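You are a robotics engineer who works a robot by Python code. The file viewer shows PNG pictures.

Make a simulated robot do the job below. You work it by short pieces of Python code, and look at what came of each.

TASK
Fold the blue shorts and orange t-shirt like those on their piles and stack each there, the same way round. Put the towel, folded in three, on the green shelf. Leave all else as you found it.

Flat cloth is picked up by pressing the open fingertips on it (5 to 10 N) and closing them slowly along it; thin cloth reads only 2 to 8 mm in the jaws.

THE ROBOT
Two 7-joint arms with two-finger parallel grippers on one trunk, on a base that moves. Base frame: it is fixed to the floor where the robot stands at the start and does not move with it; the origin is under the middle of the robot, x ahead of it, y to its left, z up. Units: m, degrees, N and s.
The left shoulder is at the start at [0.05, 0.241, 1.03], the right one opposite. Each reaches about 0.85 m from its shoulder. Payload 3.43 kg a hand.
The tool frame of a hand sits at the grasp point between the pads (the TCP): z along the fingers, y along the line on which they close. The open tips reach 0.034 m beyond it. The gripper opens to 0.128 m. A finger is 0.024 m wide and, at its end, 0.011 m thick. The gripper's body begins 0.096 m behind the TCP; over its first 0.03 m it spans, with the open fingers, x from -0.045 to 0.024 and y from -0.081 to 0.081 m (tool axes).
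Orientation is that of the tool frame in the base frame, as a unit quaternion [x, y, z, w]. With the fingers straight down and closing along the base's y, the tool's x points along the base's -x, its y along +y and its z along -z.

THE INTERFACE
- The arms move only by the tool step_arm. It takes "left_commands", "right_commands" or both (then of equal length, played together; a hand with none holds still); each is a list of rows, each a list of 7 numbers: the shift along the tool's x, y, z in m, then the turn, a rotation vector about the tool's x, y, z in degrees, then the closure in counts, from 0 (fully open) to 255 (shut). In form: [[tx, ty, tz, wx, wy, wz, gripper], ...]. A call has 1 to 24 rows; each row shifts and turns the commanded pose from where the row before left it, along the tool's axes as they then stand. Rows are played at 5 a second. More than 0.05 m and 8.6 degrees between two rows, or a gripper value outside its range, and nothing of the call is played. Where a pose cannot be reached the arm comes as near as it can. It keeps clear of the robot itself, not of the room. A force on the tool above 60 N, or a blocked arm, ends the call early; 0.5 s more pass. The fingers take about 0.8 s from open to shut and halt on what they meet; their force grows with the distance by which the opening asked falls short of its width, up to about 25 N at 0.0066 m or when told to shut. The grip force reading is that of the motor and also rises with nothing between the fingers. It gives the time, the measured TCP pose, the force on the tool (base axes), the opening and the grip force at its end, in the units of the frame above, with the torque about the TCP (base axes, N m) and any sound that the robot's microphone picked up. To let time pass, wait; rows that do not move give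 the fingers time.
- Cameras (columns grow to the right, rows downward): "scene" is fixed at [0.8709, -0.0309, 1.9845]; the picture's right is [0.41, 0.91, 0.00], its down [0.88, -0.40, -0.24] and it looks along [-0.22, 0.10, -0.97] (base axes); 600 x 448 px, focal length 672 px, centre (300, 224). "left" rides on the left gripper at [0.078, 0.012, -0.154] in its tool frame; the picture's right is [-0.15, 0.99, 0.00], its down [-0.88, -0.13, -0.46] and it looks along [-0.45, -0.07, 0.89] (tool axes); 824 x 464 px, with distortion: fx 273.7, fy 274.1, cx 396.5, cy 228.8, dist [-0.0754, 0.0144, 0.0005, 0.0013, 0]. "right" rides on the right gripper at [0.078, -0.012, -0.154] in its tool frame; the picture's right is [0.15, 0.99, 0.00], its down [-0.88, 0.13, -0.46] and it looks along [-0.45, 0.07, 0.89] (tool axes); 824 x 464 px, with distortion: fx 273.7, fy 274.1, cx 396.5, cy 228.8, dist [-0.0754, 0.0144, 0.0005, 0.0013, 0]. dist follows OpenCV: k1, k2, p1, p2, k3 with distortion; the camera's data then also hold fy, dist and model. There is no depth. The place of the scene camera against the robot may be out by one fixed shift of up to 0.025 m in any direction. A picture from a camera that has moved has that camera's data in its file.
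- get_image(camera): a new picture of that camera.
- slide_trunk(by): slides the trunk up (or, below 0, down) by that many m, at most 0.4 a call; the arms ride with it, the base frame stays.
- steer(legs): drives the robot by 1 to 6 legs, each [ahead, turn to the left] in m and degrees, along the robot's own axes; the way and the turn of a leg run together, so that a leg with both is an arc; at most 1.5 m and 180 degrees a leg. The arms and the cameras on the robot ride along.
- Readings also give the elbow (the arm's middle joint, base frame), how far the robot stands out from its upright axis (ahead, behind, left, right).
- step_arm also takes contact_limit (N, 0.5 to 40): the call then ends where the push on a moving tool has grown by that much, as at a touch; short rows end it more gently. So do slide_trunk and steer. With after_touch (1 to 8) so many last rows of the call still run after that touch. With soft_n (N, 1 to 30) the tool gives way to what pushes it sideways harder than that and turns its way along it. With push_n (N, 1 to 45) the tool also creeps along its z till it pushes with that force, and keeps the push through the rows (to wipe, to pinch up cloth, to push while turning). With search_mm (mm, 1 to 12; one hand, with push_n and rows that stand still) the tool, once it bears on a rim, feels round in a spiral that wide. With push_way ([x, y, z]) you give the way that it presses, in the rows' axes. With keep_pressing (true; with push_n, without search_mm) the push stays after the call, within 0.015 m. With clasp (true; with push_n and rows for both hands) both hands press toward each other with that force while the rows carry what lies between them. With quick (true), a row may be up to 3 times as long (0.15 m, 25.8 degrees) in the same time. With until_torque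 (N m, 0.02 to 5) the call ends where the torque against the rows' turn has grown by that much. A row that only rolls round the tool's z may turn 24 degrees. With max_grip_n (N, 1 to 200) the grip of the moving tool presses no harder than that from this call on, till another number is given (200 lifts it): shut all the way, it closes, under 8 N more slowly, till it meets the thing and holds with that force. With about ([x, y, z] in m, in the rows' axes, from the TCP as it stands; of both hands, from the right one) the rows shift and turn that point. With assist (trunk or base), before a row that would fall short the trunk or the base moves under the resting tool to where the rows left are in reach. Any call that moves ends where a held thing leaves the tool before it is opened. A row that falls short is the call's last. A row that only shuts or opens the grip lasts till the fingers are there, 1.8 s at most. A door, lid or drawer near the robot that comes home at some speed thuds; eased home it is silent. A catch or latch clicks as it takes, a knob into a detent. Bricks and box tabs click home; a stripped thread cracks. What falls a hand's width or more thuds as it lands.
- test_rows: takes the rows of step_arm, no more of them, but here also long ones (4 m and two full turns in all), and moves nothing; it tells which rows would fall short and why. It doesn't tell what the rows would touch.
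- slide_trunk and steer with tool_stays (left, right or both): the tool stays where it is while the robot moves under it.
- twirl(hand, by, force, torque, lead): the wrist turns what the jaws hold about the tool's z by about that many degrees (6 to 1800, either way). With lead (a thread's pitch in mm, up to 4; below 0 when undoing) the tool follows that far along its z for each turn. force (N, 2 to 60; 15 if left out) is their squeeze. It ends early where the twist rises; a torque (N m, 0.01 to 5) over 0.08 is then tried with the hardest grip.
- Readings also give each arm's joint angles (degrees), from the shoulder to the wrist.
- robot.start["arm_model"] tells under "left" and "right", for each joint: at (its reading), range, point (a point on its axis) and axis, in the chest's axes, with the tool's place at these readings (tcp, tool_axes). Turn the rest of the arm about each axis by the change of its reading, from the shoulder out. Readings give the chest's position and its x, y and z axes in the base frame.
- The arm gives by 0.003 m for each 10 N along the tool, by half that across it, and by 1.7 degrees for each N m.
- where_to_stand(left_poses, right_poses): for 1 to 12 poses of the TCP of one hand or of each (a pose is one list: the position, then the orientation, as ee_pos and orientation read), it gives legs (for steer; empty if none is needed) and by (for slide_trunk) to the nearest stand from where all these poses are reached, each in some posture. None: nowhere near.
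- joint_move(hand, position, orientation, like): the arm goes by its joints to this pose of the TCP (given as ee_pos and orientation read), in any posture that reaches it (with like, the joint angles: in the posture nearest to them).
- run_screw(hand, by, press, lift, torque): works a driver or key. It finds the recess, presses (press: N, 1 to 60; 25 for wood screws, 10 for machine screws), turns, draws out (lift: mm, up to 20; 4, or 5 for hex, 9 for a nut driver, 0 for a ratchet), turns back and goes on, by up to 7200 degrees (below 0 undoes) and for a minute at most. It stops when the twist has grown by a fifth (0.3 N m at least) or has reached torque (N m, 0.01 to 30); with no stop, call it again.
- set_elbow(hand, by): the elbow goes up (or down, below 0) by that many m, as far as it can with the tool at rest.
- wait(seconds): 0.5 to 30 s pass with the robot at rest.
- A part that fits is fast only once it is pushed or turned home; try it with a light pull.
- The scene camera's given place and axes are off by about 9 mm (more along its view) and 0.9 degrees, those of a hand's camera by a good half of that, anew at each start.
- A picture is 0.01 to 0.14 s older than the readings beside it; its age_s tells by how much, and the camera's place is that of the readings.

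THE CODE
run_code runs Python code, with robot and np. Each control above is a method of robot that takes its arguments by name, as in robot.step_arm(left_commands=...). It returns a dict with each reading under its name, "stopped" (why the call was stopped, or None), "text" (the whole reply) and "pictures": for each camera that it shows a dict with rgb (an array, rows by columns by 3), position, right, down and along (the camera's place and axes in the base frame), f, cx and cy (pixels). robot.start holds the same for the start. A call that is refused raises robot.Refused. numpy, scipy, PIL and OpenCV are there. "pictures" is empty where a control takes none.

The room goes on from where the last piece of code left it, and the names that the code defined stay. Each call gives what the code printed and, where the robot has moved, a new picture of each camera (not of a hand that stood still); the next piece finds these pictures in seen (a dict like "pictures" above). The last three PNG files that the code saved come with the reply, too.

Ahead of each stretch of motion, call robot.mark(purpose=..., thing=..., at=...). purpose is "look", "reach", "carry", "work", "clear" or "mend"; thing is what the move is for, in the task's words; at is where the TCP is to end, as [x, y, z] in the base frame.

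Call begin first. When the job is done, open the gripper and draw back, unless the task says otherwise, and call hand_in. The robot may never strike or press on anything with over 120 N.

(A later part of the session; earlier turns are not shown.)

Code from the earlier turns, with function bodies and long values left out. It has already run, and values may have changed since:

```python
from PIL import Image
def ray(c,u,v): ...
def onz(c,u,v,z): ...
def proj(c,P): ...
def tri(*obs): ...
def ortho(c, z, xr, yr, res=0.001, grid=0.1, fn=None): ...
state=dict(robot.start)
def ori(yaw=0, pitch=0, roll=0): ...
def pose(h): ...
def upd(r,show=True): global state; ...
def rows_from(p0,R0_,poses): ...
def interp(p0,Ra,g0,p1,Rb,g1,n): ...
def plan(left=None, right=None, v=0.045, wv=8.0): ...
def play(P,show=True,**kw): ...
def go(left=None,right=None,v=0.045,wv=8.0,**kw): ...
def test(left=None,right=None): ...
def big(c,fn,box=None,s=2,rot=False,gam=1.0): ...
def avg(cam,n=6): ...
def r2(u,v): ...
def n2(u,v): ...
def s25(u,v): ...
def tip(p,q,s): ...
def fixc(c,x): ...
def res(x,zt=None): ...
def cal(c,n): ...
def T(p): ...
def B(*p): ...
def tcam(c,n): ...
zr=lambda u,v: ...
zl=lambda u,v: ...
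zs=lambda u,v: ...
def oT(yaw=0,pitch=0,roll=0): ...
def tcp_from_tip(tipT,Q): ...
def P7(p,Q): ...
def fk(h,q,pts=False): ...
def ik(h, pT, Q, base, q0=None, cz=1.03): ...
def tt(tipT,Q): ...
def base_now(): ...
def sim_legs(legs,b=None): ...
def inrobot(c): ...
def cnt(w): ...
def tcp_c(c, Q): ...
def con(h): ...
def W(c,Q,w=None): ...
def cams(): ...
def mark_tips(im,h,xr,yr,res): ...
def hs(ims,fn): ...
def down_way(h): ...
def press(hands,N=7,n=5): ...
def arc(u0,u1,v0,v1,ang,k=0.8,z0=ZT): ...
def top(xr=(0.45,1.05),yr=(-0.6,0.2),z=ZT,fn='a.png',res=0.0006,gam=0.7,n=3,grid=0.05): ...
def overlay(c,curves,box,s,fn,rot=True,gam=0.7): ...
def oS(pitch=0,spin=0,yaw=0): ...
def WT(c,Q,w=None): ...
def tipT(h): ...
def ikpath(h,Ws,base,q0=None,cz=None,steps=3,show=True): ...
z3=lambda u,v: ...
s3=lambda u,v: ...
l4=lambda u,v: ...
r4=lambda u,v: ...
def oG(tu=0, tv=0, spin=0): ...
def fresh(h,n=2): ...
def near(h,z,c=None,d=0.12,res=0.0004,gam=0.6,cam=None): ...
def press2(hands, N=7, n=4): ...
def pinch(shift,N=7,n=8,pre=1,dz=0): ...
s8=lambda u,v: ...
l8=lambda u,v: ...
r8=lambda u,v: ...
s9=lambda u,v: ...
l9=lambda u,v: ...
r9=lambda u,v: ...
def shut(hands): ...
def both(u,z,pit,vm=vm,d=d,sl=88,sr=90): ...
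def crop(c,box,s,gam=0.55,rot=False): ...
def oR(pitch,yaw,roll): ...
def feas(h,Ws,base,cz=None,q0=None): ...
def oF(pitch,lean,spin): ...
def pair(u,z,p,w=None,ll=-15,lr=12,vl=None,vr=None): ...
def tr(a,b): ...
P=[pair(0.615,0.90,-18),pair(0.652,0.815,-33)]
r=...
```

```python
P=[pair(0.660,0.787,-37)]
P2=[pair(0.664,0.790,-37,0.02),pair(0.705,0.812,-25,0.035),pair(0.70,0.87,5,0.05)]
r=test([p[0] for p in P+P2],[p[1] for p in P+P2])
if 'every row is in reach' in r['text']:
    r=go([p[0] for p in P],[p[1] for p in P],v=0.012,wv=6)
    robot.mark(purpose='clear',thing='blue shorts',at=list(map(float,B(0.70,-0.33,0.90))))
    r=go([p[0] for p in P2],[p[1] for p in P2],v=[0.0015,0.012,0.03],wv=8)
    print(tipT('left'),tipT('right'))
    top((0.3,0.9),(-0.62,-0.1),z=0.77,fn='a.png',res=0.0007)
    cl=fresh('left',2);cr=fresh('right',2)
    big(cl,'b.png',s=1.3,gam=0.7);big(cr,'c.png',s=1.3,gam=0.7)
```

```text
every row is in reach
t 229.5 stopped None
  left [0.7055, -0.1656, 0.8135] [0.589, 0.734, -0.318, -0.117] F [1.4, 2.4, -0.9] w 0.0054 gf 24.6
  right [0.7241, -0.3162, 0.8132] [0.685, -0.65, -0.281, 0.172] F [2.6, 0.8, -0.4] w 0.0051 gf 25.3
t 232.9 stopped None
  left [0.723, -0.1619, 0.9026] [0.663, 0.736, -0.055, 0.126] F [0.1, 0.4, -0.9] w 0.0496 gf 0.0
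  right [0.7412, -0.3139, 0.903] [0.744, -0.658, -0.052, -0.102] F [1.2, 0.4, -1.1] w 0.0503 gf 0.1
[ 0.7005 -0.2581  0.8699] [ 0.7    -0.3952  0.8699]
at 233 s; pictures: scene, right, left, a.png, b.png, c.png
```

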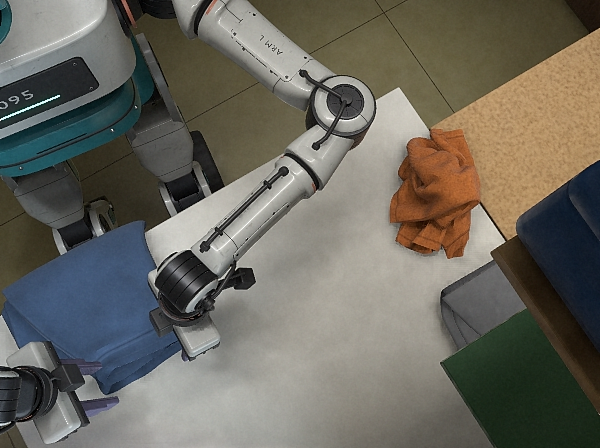

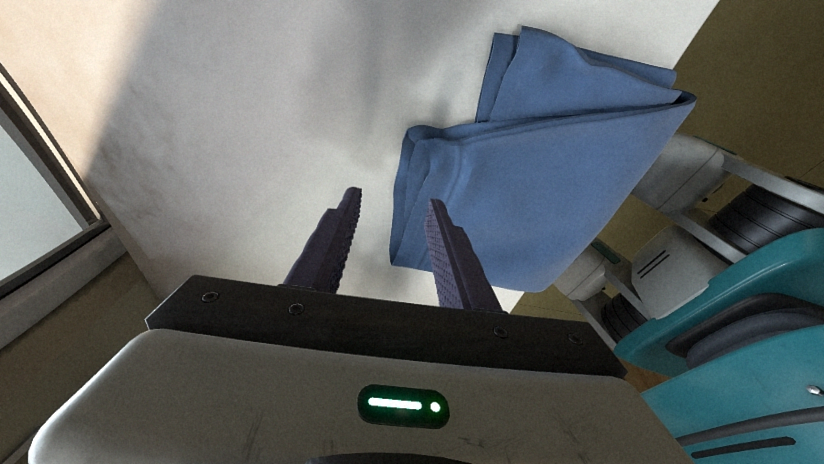

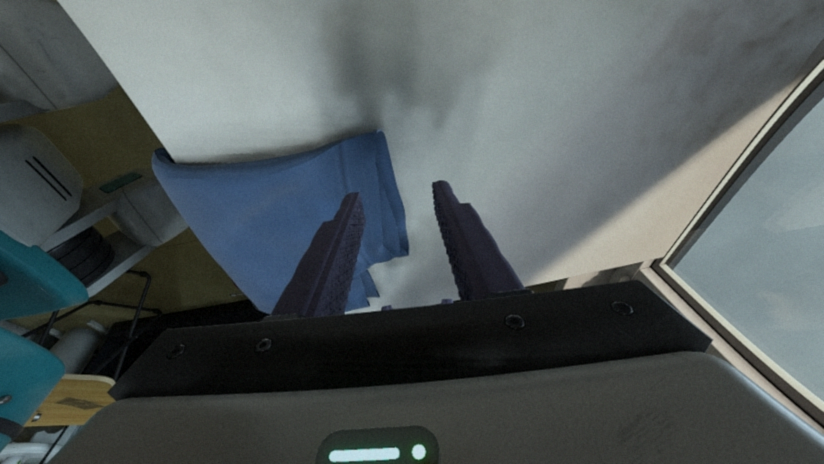

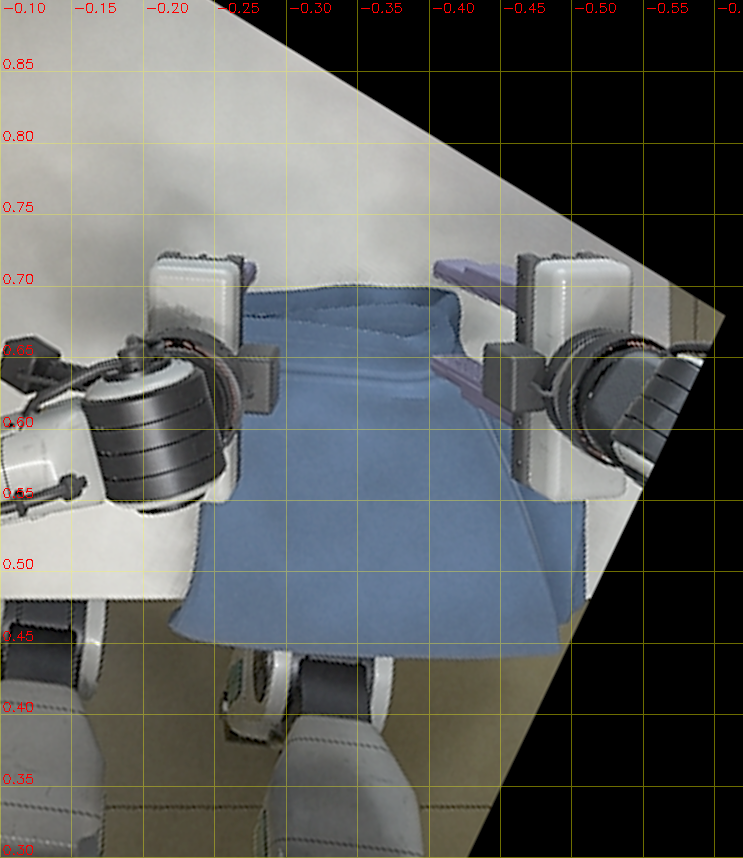

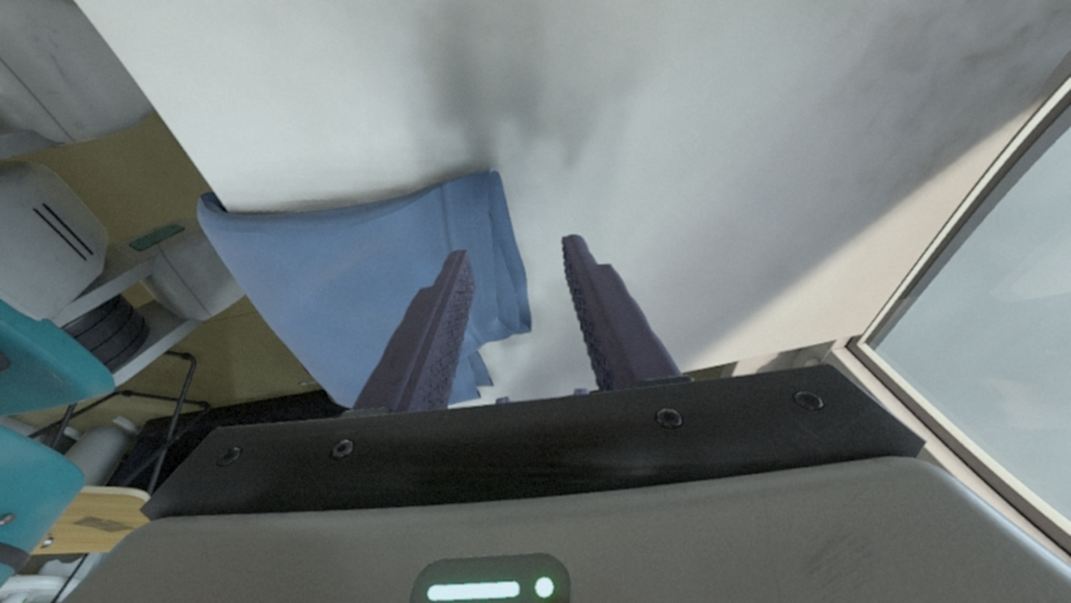

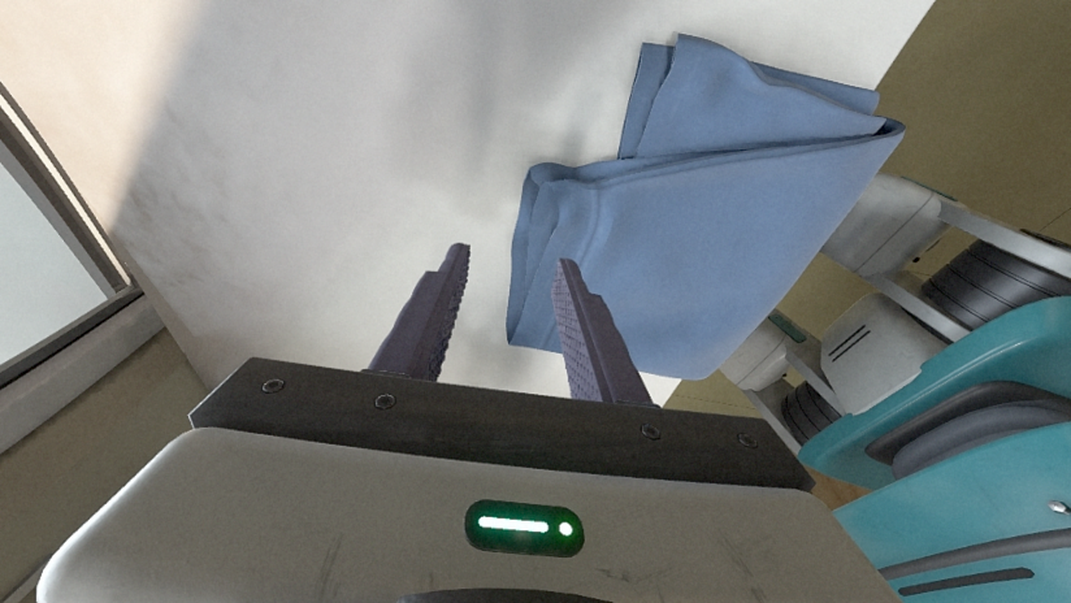

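```python
print([ (k,v) for k,v in state.items() if 'stand' in k or 'out' in k or 'elbow' in k]); print(r['text'][-900:])
vL,vR=-0.268,-0.462
b0=tuple(sim_legs([[-0.245,0]]));print(b0)
kw=dict(ll=-15,lr=5)
P0=[pair(0.425,0.80,62,**kw),pair(0.43,0.765,68,**kw),pair(0.475,0.765,68,**kw),pair(0.50,0.90,68,**kw),pair(0.55,1.12,75,**kw)]
qs={}
for i,h in enumerate(('left','right')): qs[h]=ikpath(h,[p[i] for p in P0],b0)
kw2=dict(vl=vL+0.665,vr=vR+0.665,**kw)
P1=[pair(0.82,1.12,80,**kw2),pair(0.88,1.04,102,**kw2),pair(1.09,1.03,105,**kw2),pair(0.99,0.92,75,**kw2),pair(0.893,0.81,40,**kw2)]
for i,h in enumerate(('left','right')): ikpath(h,[p[i] for p in P1],(0.23,0.30,0),q0=qs[h])
```

```text
[('left_elbow', [0.568, 0.167, 1.108]), ('right_elbow', [0.559, -0.614, 1.128]), ('stands out', [0.56, 0.28, 0.44, 0.46]), ("left joints allow a turn about the tool's z of", [150.0, -190.0]), ("right joints allow a turn about the tool's z of", [210.0, -130.0])]
0.126]
left_wrist_force: [0.1, 0.4, -0.9]
left_moment: [-0.08, -0.03, -0.2]
left_grip_width: 0.0496
left_finger_force: 0.0
left_joint angles: [85.0, 30.6, -83.6, 99.4, 85.5, -78.8, -15.5]
left_elbow: [0.568, 0.167, 1.108]
right_ee_pos: [0.7412, -0.3139, 0.903]
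right_orientation: [0.744, -0.658, -0.052, -0.102]
right_wrist_force: [1.2, 0.4, -1.1]
right_moment: [-0.02, 0.12, -0.28]
right_grip_width: 0.0503
right_finger_force: 0.1
right_joint angles: [89.6, 34.4, -88.9, 94.0, 93.4, -78.3, -37.8]
right_elbow: [0.559, -0.614, 1.128]
left joints allow a turn about the tool's z of: [150.0, -190.0]
right joints allow a turn about the tool's z of: [210.0, -130.0]
trunk travel left (down, up): [-0.3, 0.101]
robot x, y, heading: [0.2445, -0.2114, 0.1]
stands out: [0.56, 0.28, 0.44, 0.46]
chest position: [0.2418, -0.2141, 1.1295]
chest axes: [[1.0, -0.0009, 0.0], [0.0009, 1.0, 0.0], [0.0, 0.0, 1.0]]
(np.float64(-0.026), np.float64(-0.211), np.float64(-6.9))
left [ 0.396 -0.259  0.815] [  67.   16. -116.  121.   -7.  -97.   26.] 0.0 0.0 [0.33 0.06 1.  ] [ 0.19 -0.2   0.92]
left [ 0.4   -0.259  0.777] [  62.   13. -122.  113.  -17.  -97.   31.] 0.0 0.0 [0.32 0.04 0.98] [ 0.19 -0.2   0.86]
left [ 0.445 -0.259  0.777] [  65.   15. -120.  108.  -15.  -89.   31.] 0.0 0.0 [0.33 0.05 0.99] [ 0.23 -0.2   0.86]
left [ 0.47  -0.259  0.912] [  80.   21. -108.  122.    2.  -91.   20.] 0.0 0.0 [0.35 0.08 1.07] [ 0.26 -0.2   1.  ]
left [ 0.518 -0.259  1.128] [101.  25. -89. 121.  26. -88.   4.] 0.0 0.0 [0.35 0.1  1.18] [ 0.3  -0.2   1.19]
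right [ 0.395 -0.465  0.816] [  52.   65. -100.  133.  -22.  -59.    9.] 0.0 0.0 [ 0.08 -0.74  1.04] [ 0.19 -0.49  0.93]
right [ 0.399 -0.465  0.778] [  45.   61. -101.  124.  -39.  -59.   19.] 0.0 0.0 [ 0.08 -0.73  1.01] [ 0.18 -0.49  0.87]
right [ 0.444 -0.465  0.778] [ 48.  57. -98. 117. -33. -54.  18.] 0.0 0.0 [ 0.1  -0.72  1.  ] [ 0.23 -0.49  0.87]
right [ 0.469 -0.465  0.913] [ 66.  63. -93. 131.  -5. -57.   1.] 0.0 0.0 [ 0.1  -0.74  1.07] [ 0.25 -0.49  1.  ]
right [ 0.517 -0.465  1.129] [ 93.  61. -80. 128.  31. -60. -18.] 0.0 0.0 [ 0.13 -0.74  1.14] [ 0.29 -0.49  1.19]
left [0.788 0.406 1.126] [ 98.  49. -91. 130.  18. -66.  -2.] 0.0 0.0 [0.5  0.76 1.16] [0.56 0.47 1.17]
left [0.848 0.406 1.033] [  75.   42. -100.  110.  -39.  -61.   20.] 0.0 0.0 [0.51 0.73 1.07] [0.62 0.47 0.99]
left [1.058 0.406 1.022] [  77.   12. -102.   40.  -65.  -36.   64.] 0.0 0.0 [0.58 0.59 1.06] [0.84 0.47 0.96]
left [0.958 0.406 0.928] [  90.   28. -117.   82.   -7.  -37.   29.] 0.0 0.0 [0.56 0.67 1.12] [0.74 0.47 0.99]
left [0.872 0.406 0.835] [ 108.   19. -142.   88.   50.  -20.   12.] 0.0 0.0 [0.57 0.63 1.21] [0.73 0.47 1.01]
right [0.787 0.2   1.126] [ 91.  39. -84. 128.  16. -86.  -5.] 0.0 0.0 [ 0.53 -0.12  1.14] [0.56 0.18 1.17]
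right [0.847 0.2   1.033] [  75.   35. -100.  109.  -34.  -76.   16.] 0.0 0.0 [ 0.54 -0.1   1.06] [0.62 0.18 0.98]
right [1.057 0.2   1.021] [  77.    7. -101.   39.  -47.  -43.   48.] 0.0 0.0 [0.58 0.04 1.05] [0.83 0.18 0.96]
right [0.957 0.2   0.929] [  83.   25. -106.   82.    0.  -51.   14.] 0.0 0.0 [ 0.57 -0.05  1.09] [0.73 0.18 0.99]
right [0.871 0.2   0.836] [  88.   26. -108.   87.   48.  -52.  -10.] 0.0 0.0 [ 0.57 -0.06  1.11] [0.72 0.18 1.02]
at 233 s; pictures: none, as the robot has not moved
```

```python
d0=0.245
du,dv=d0*np.cos(np.radians(6.9)),-d0*np.sin(np.radians(6.9))
l,r_=pair(0.412+du,0.845,60,0.07,vl=vL+dv,vr=vR+dv,**kw)
r=test([l],[r_])
if 'every row is in reach' in r['text']:
    robot.mark(purpose='reach',thing='blue shorts: crease',at=list(map(float,B(0.445,-0.365,0.776))))
    r=go([l],[r_])
    r=upd(robot.steer(legs=[[-d0,0]]))
    print(base_now(),tipT('left'),tipT('right'))
    top((0.35,0.8),(-0.62,-0.1),z=0.77,fn='a.png',res=0.0006)
    cl=fresh('left',3);cr=fresh('right',3)
    big(cl,'b.png',box=(260,40,560,320),s=2.6,gam=0.6);big(cr,'c.png',box=(260,40,560,320),s=2.6,gam=0.6)
    hs([np.array(Image.open('b.png')),np.array(Image.open('c.png'))],'b.png')
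```

```text
every row is in reach
t 235.2 stopped None
  left [0.6576, -0.2099, 0.8612] [0.618, 0.601, 0.295, 0.413] F [-1.4, -1.4, -1.8] w 0.0697 gf 0.1
  right [0.6815, -0.4143, 0.8617] [0.662, -0.557, 0.302, -0.4] F [0.0, -3.3, -0.6] w 0.0704 gf 0.0
t 237.2 stopped None
  left [0.4155, -0.2103, 0.8612] [0.618, 0.601, 0.295, 0.413] F [-1.0, -1.1, 0.0] w 0.0697 gf 0.0
  right [0.4394, -0.4145, 0.8619] [0.662, -0.557, 0.303, -0.4] F [-4.2, -2.3, -1.1] w 0.0704 gf 0.1
(np.float64(-0.028), np.float64(-0.215), -7.2) [ 0.415  -0.2685  0.8447] [ 0.4146 -0.4623  0.845 ]
at 237 s; pictures: scene, right, left, a.png, c.png, b.png
```

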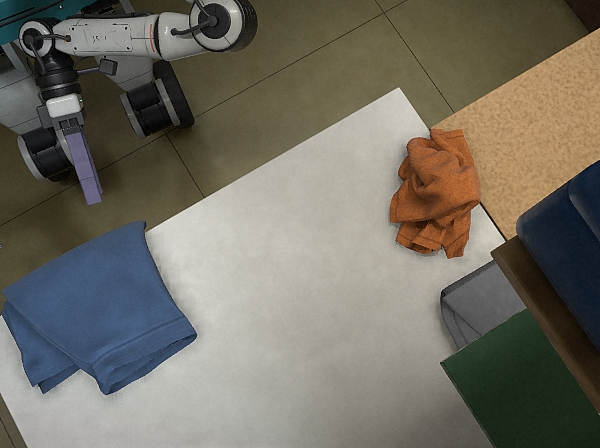

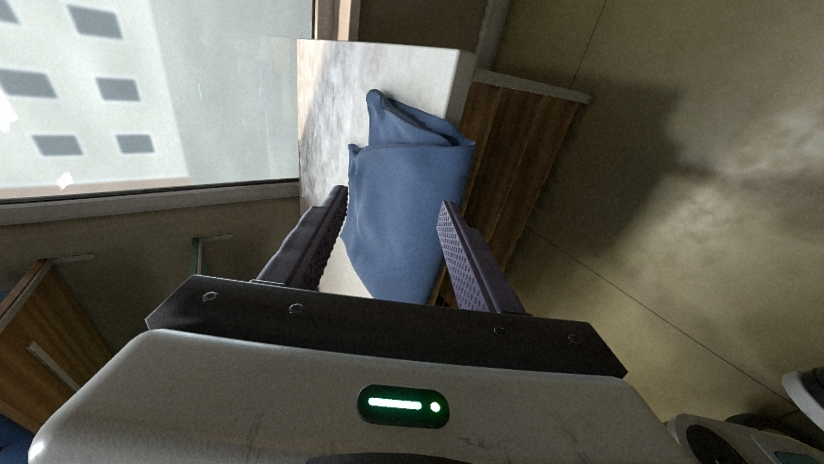

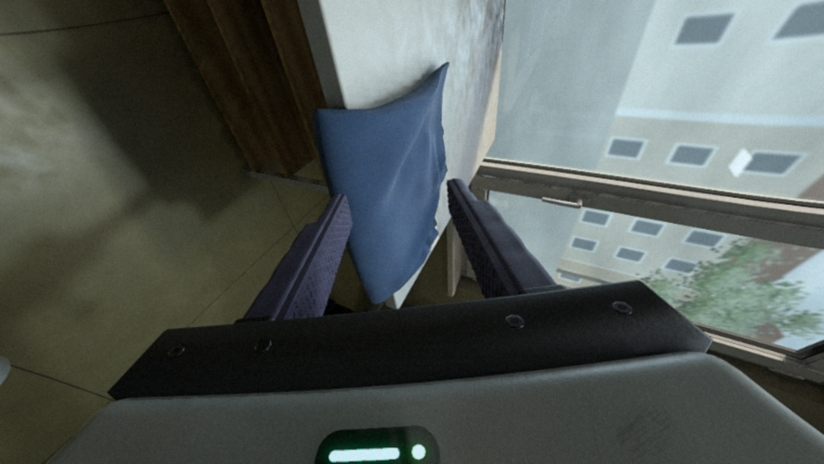

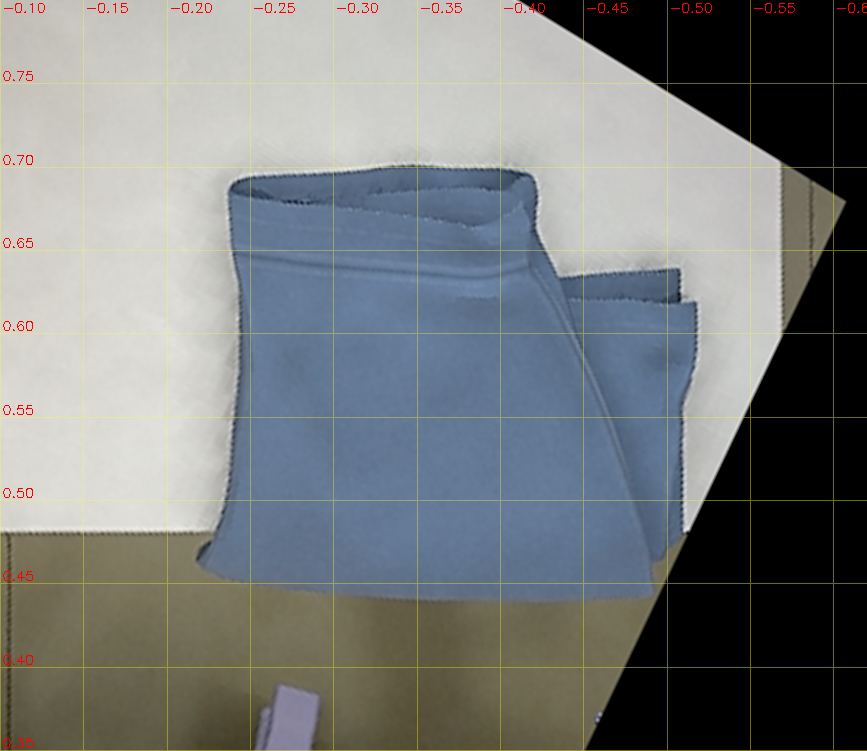

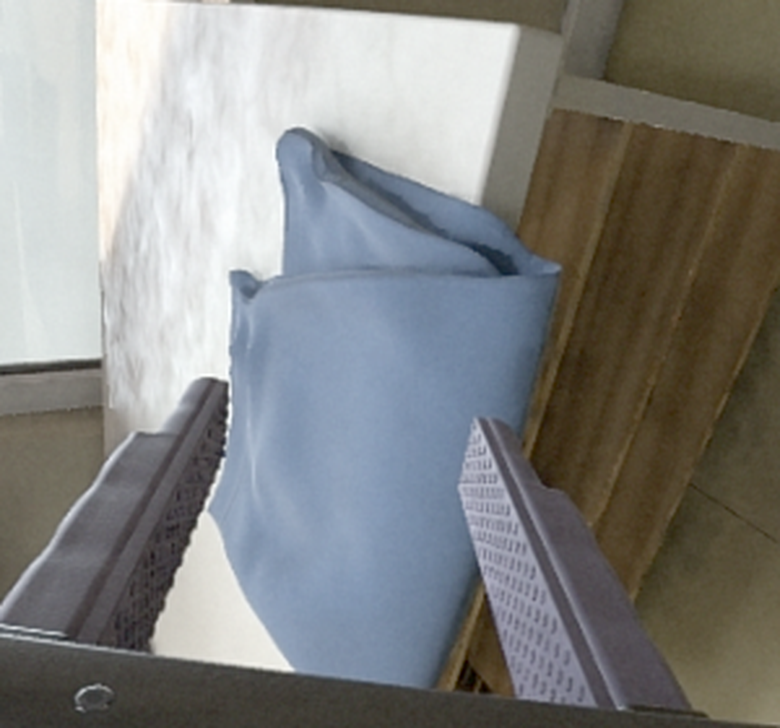

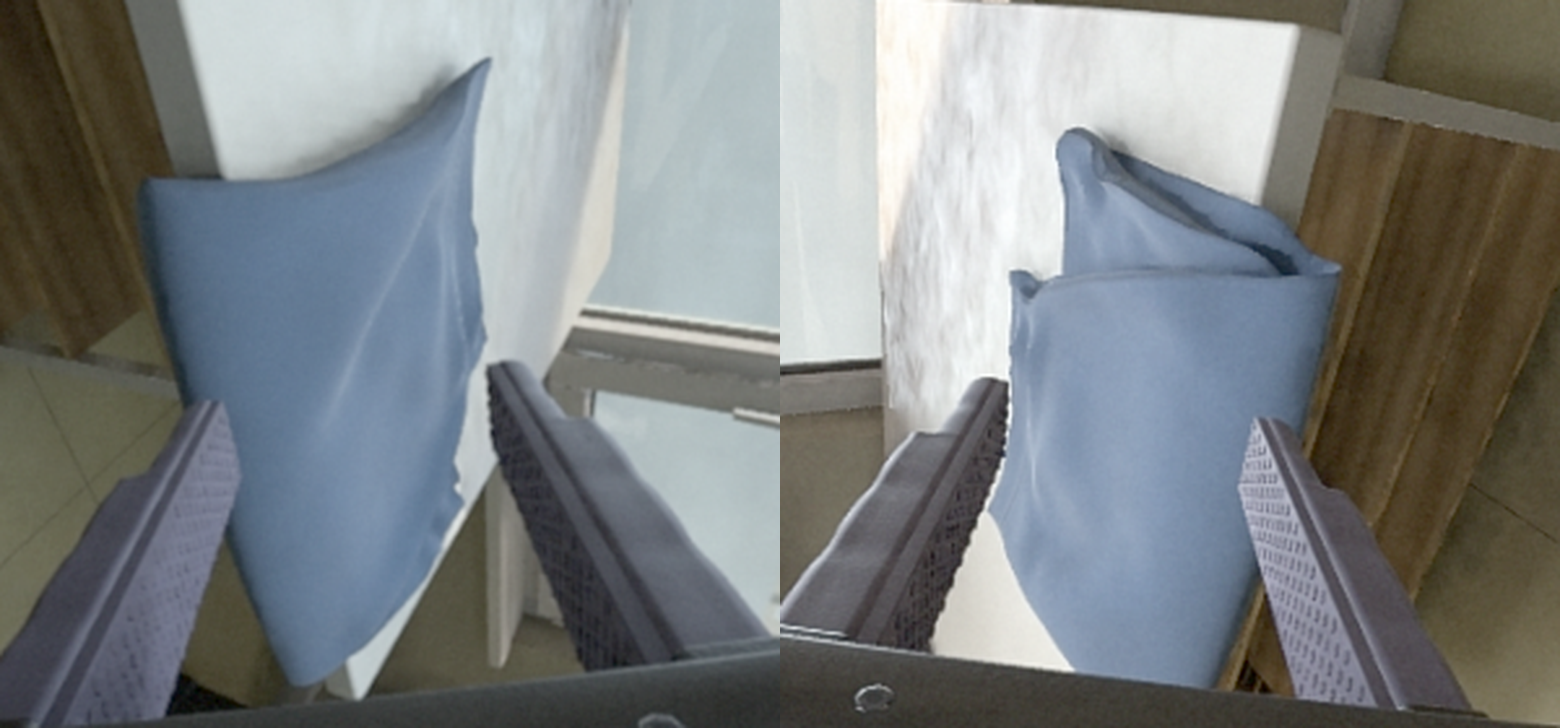

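```python
print(tri((cl,260+305/2.6,40+685/2.6),(cr,260+558/2.6,40+268/2.6)))
vL,vR=-0.272,-0.462
P=[pair(0.425,0.775,66,0.085,**kw),pair(0.472,0.761,68,0.085,**kw)]
r=test([p[0] for p in P],[p[1] for p in P])
if 'every row is in reach' in r['text']:
    r=go([p[0] for p in P],[p[1] for p in P],v=[0.03,0.015])
    cl=fresh('left',2);cr=fresh('right',2)
    big(cl,'a.png',box=(280,60,560,320),s=2.6,gam=0.6);big(cr,'b.png',box=(260,60,540,320),s=2.6,gam=0.6)
    hs([np.array(Image.open('a.png')),np.array(Image.open('b.png'))],'b.png')
```

```text
(array([ 0.445 , -0.5061,  0.7469]), [0.0047, 0.0047])
every row is in reach
t 239.0 stopped None
  left [0.47, -0.2069, 0.7732] [0.6, 0.569, 0.342, 0.446] F [-0.9, -0.1, -1.8] w 0.0847 gf 0.1
  right [0.4943, -0.4072, 0.7733] [0.637, -0.53, 0.344, -0.443] F [-3.3, -2.5, 1.1] w 0.0853 gf 0.0
at 239 s; pictures: scene, right, left, a.png, b.png
```

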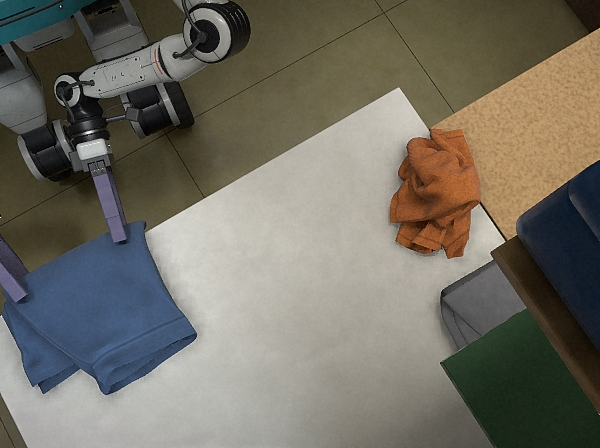

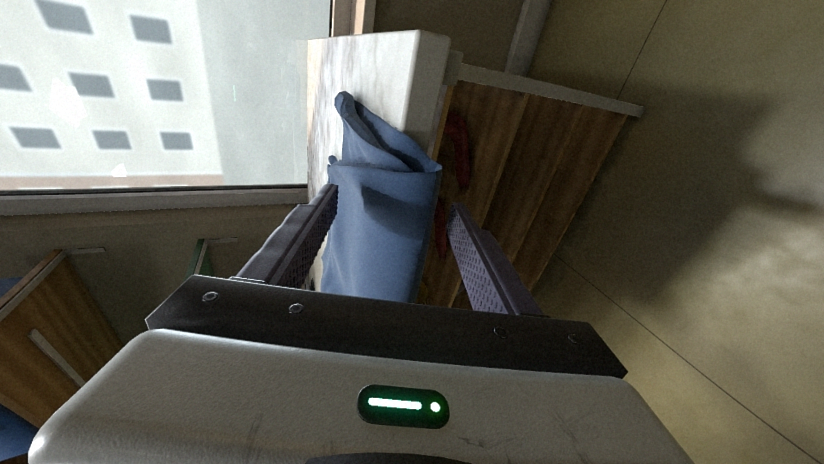

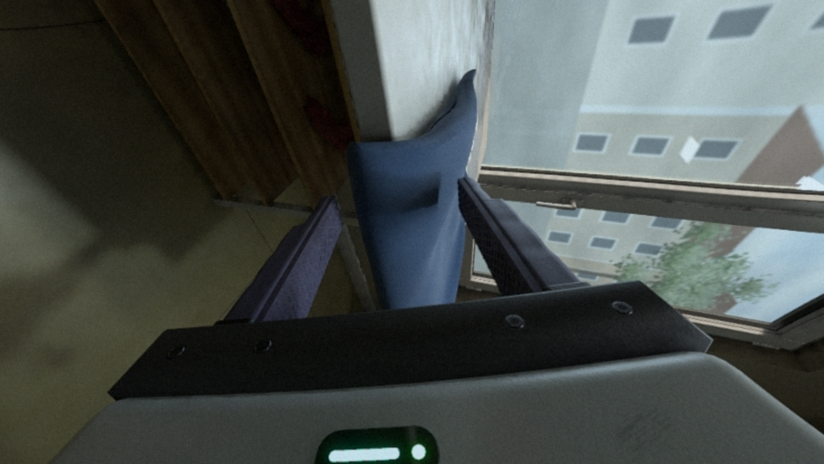

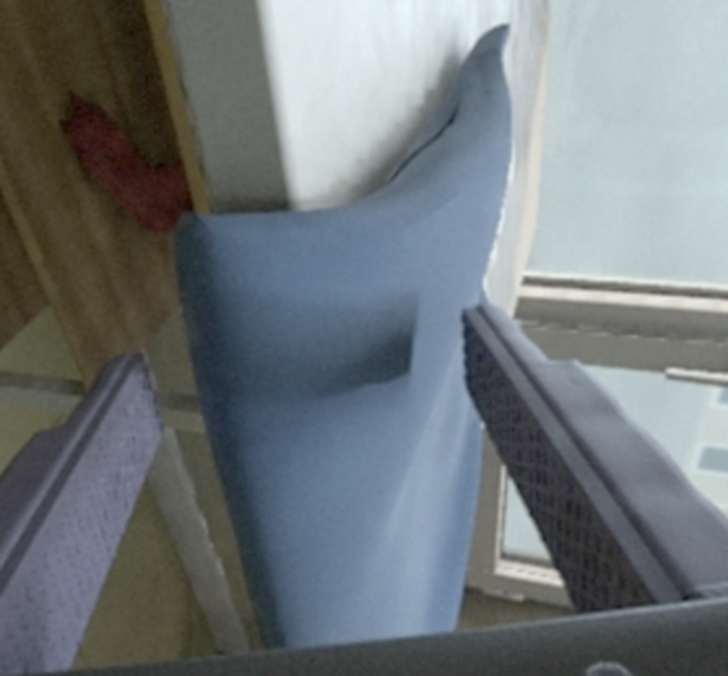

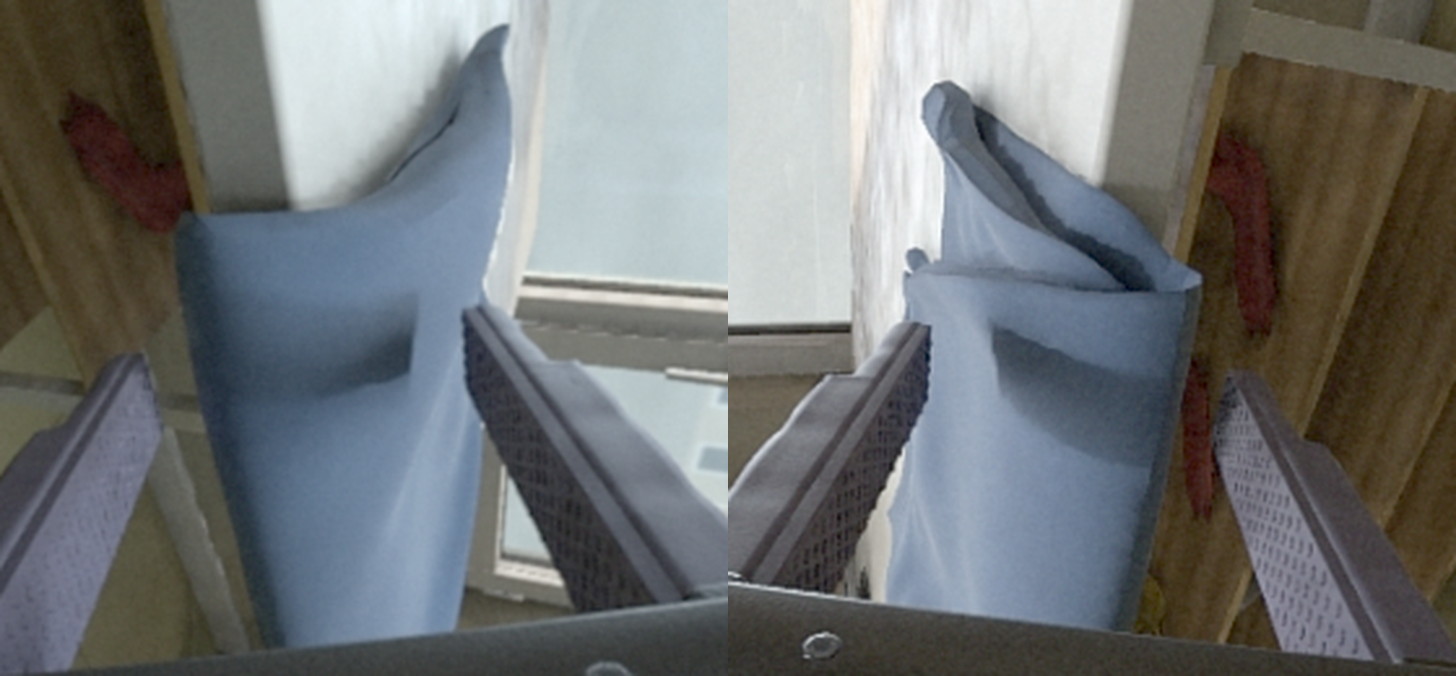

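```python
P=[pair(0.484,0.786,68,0.055,**kw),pair(0.484,0.780,68,0.0,**kw),pair(0.484,0.783,68,0.0,**kw)]
r=go([p[0] for p in P],[p[1] for p in P],v=[0.008,0.0016,0.001])
print(tipT('left'),tipT('right'))
cl=fresh('left',2);cr=fresh('right',2)
big(cl,'a.png',box=(280,60,560,320),s=2.6,gam=0.6);big(cr,'b.png',box=(260,60,540,320),s=2.6,gam=0.6)
hs([np.array(Image.open('a.png')),np.array(Image.open('b.png'))],'a.png')
```

```text
t 242.4 stopped None
  left [0.4815, -0.2056, 0.7957] [0.598, 0.565, 0.345, 0.451] F [-0.7, -1.8, -2.3] w 0.0082 gf 24.8
  right [0.5062, -0.4065, 0.7958] [0.639, -0.529, 0.342, -0.442] F [-2.1, -1.5, 0.3] w 0.0136 gf 24.7
[ 0.4832 -0.272   0.7836] [ 0.4839 -0.4624  0.783 ]
at 243 s; pictures: scene, right, left, b.png, a.png
```

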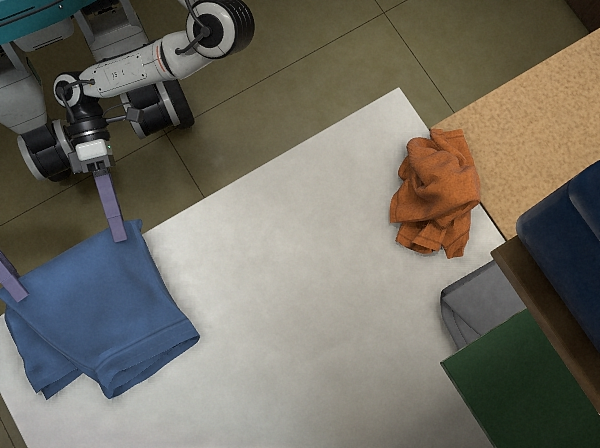

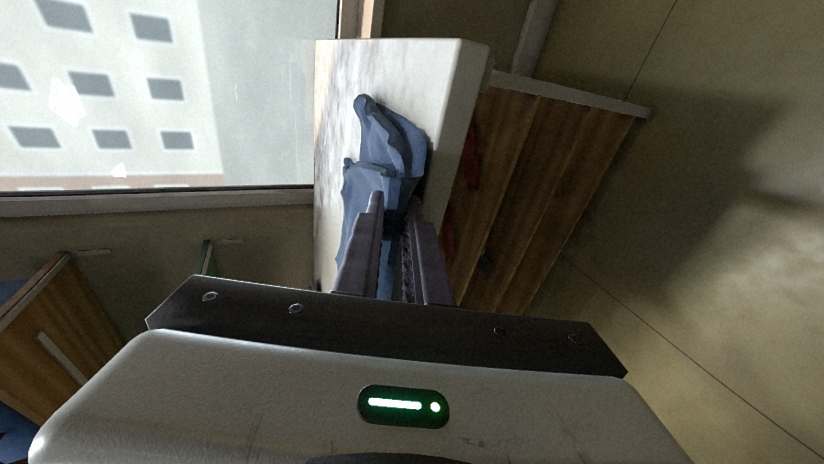

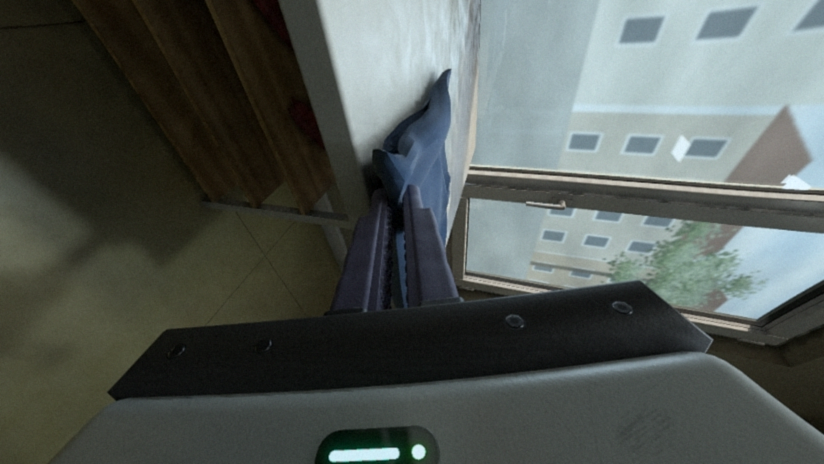

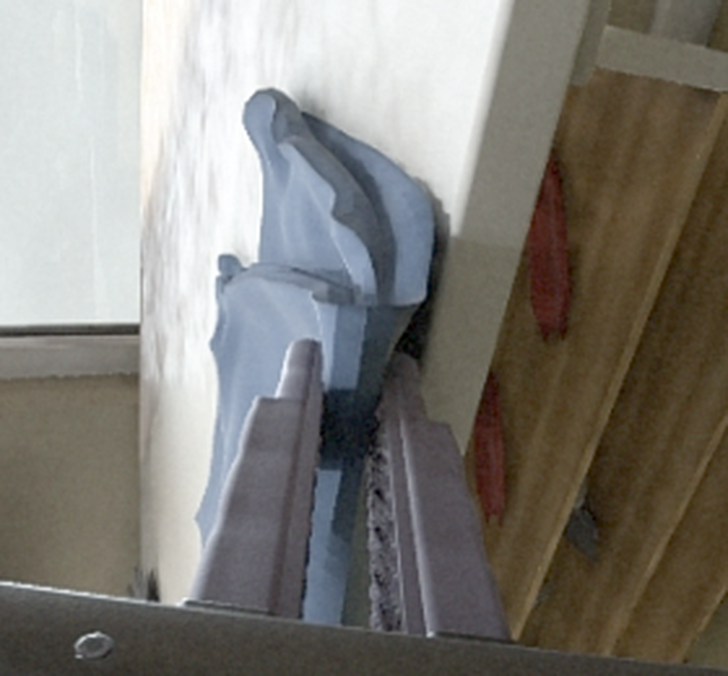

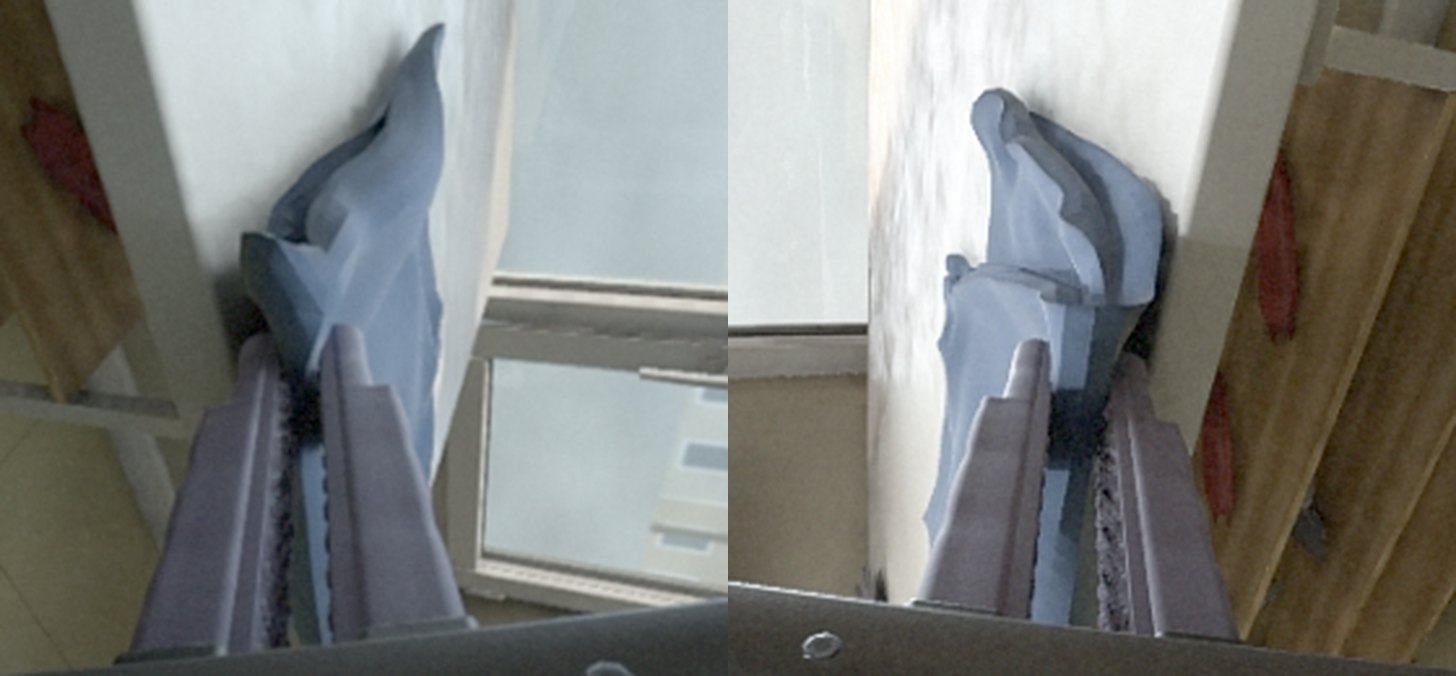

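```python
P=[pair(0.495,0.86,62,**kw),pair(0.54,0.97,55,**kw),pair(0.57,1.11,60,**kw)]
r=test([p[0] for p in P],[p[1] for p in P])
if 'every row is in reach' in r['text']:
    robot.mark(purpose='carry',thing='blue shorts to their pile',at=list(map(float,B(0.87,0.30,0.835))))
    r=go([p[0] for p in P],[p[1] for p in P],v=0.022)
    print(tipT('left'),tipT('right'))
    cl=fresh('left',2);cr=fresh('right',2)
    big(cl,'a.png',s=1.3,gam=0.7);big(cr,'b.png',s=1.3,gam=0.7)
```

```text
every row is in reach
t 246.8 stopped None
  left [0.5704, -0.1952, 1.1255] [0.617, 0.601, 0.296, 0.413] F [0.2, -1.8, -4.1] w 0.0082 gf 25.0
  right [0.5939, -0.3966, 1.1272] [0.66, -0.557, 0.304, -0.401] F [-3.4, -1.4, -2.2] w 0.0136 gf 24.2
[ 0.5706 -0.2724  1.1091] [ 0.5703 -0.4635  1.1104]
at 247 s; pictures: scene, right, left, a.png, b.png
```

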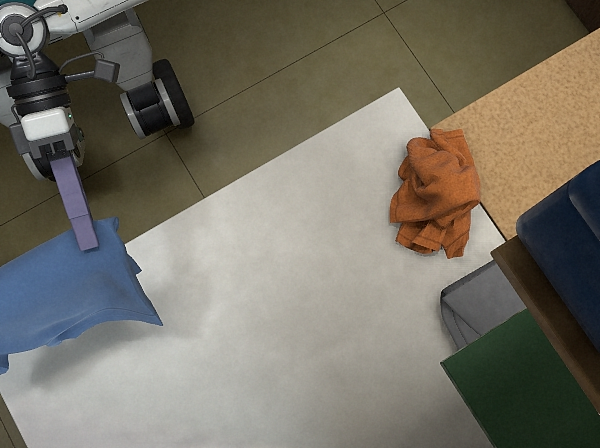

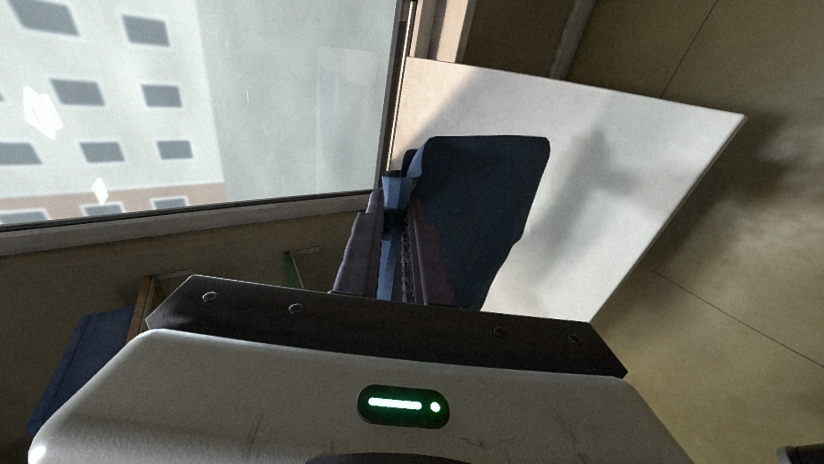

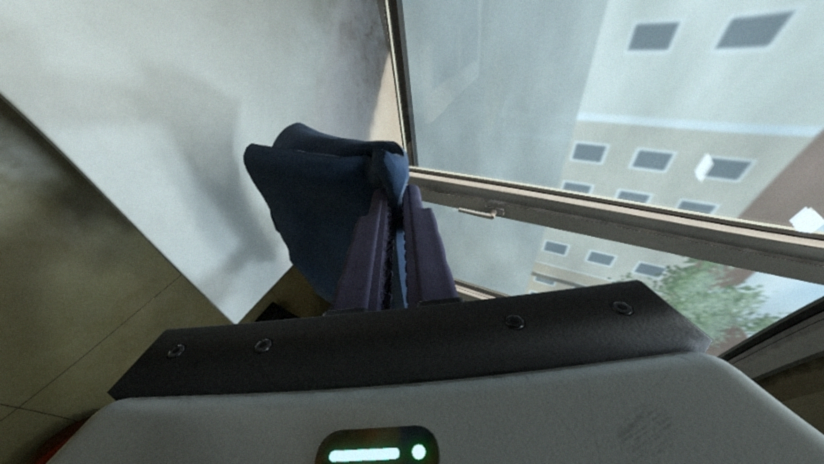

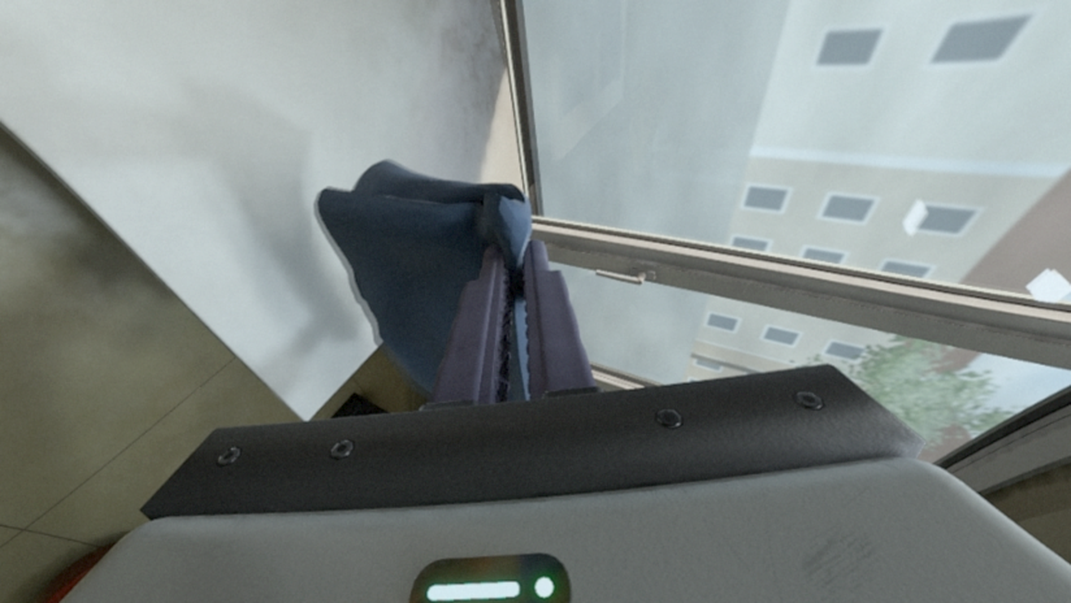

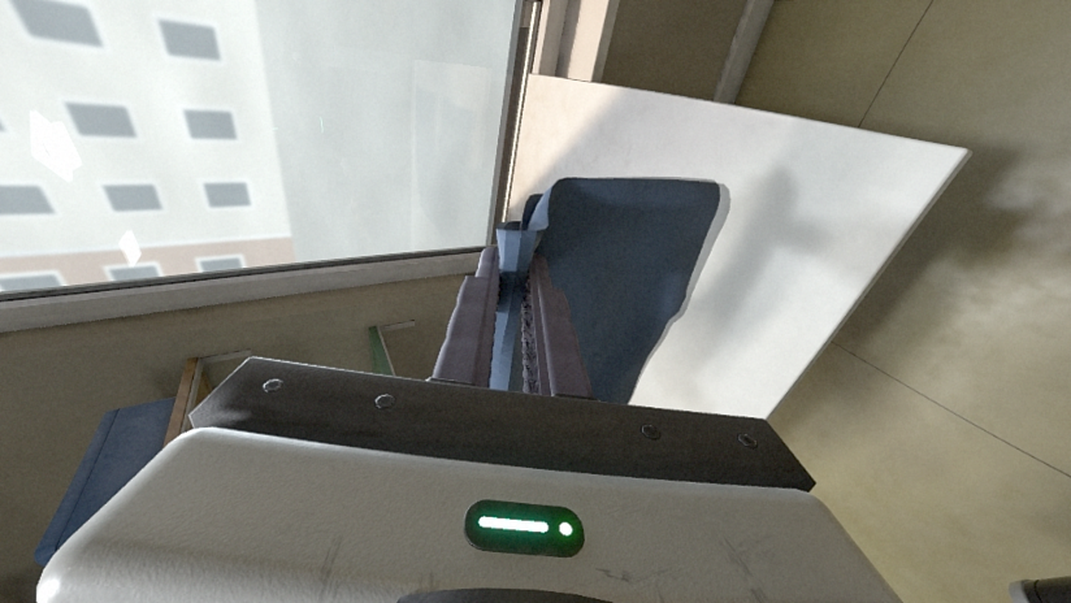

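```python
legs=[[0.08,88],[0.32,0],[0.22,-81]]
for i in range(3): print(sim_legs(legs[:i+1]))
r=upd(robot.steer(legs=legs))
print(base_now(),tipT('left'),tipT('right'))
cl=fresh('left',1);cr=fresh('right',1)
big(cl,'a.png',s=1.3,gam=0.7);big(cr,'b.png',s=1.3,gam=0.7)
```

```text
[ 3.40e-02 -1.68e-01  8.09e+01]
[ 0.084  0.148 80.9  ]
[ 0.238  0.279 -0.1  ]
t 260.2 stopped None
  left [0.7543, 0.4066, 1.1257] [0.578, 0.638, 0.321, 0.395] F [0.1, -1.8, -2.7] w 0.0078 gf 24.4
  right [0.8038, 0.2098, 1.1272] [0.694, -0.517, 0.277, -0.417] F [-1.5, -1.7, -2.8] w 0.0085 gf 17.8
(np.float64(0.227), np.float64(0.29), 0.6) [0.8278 0.3059 1.1093] [0.8522 0.1162 1.1102]
at 261 s; pictures: scene, right, left, a.png, b.png
```

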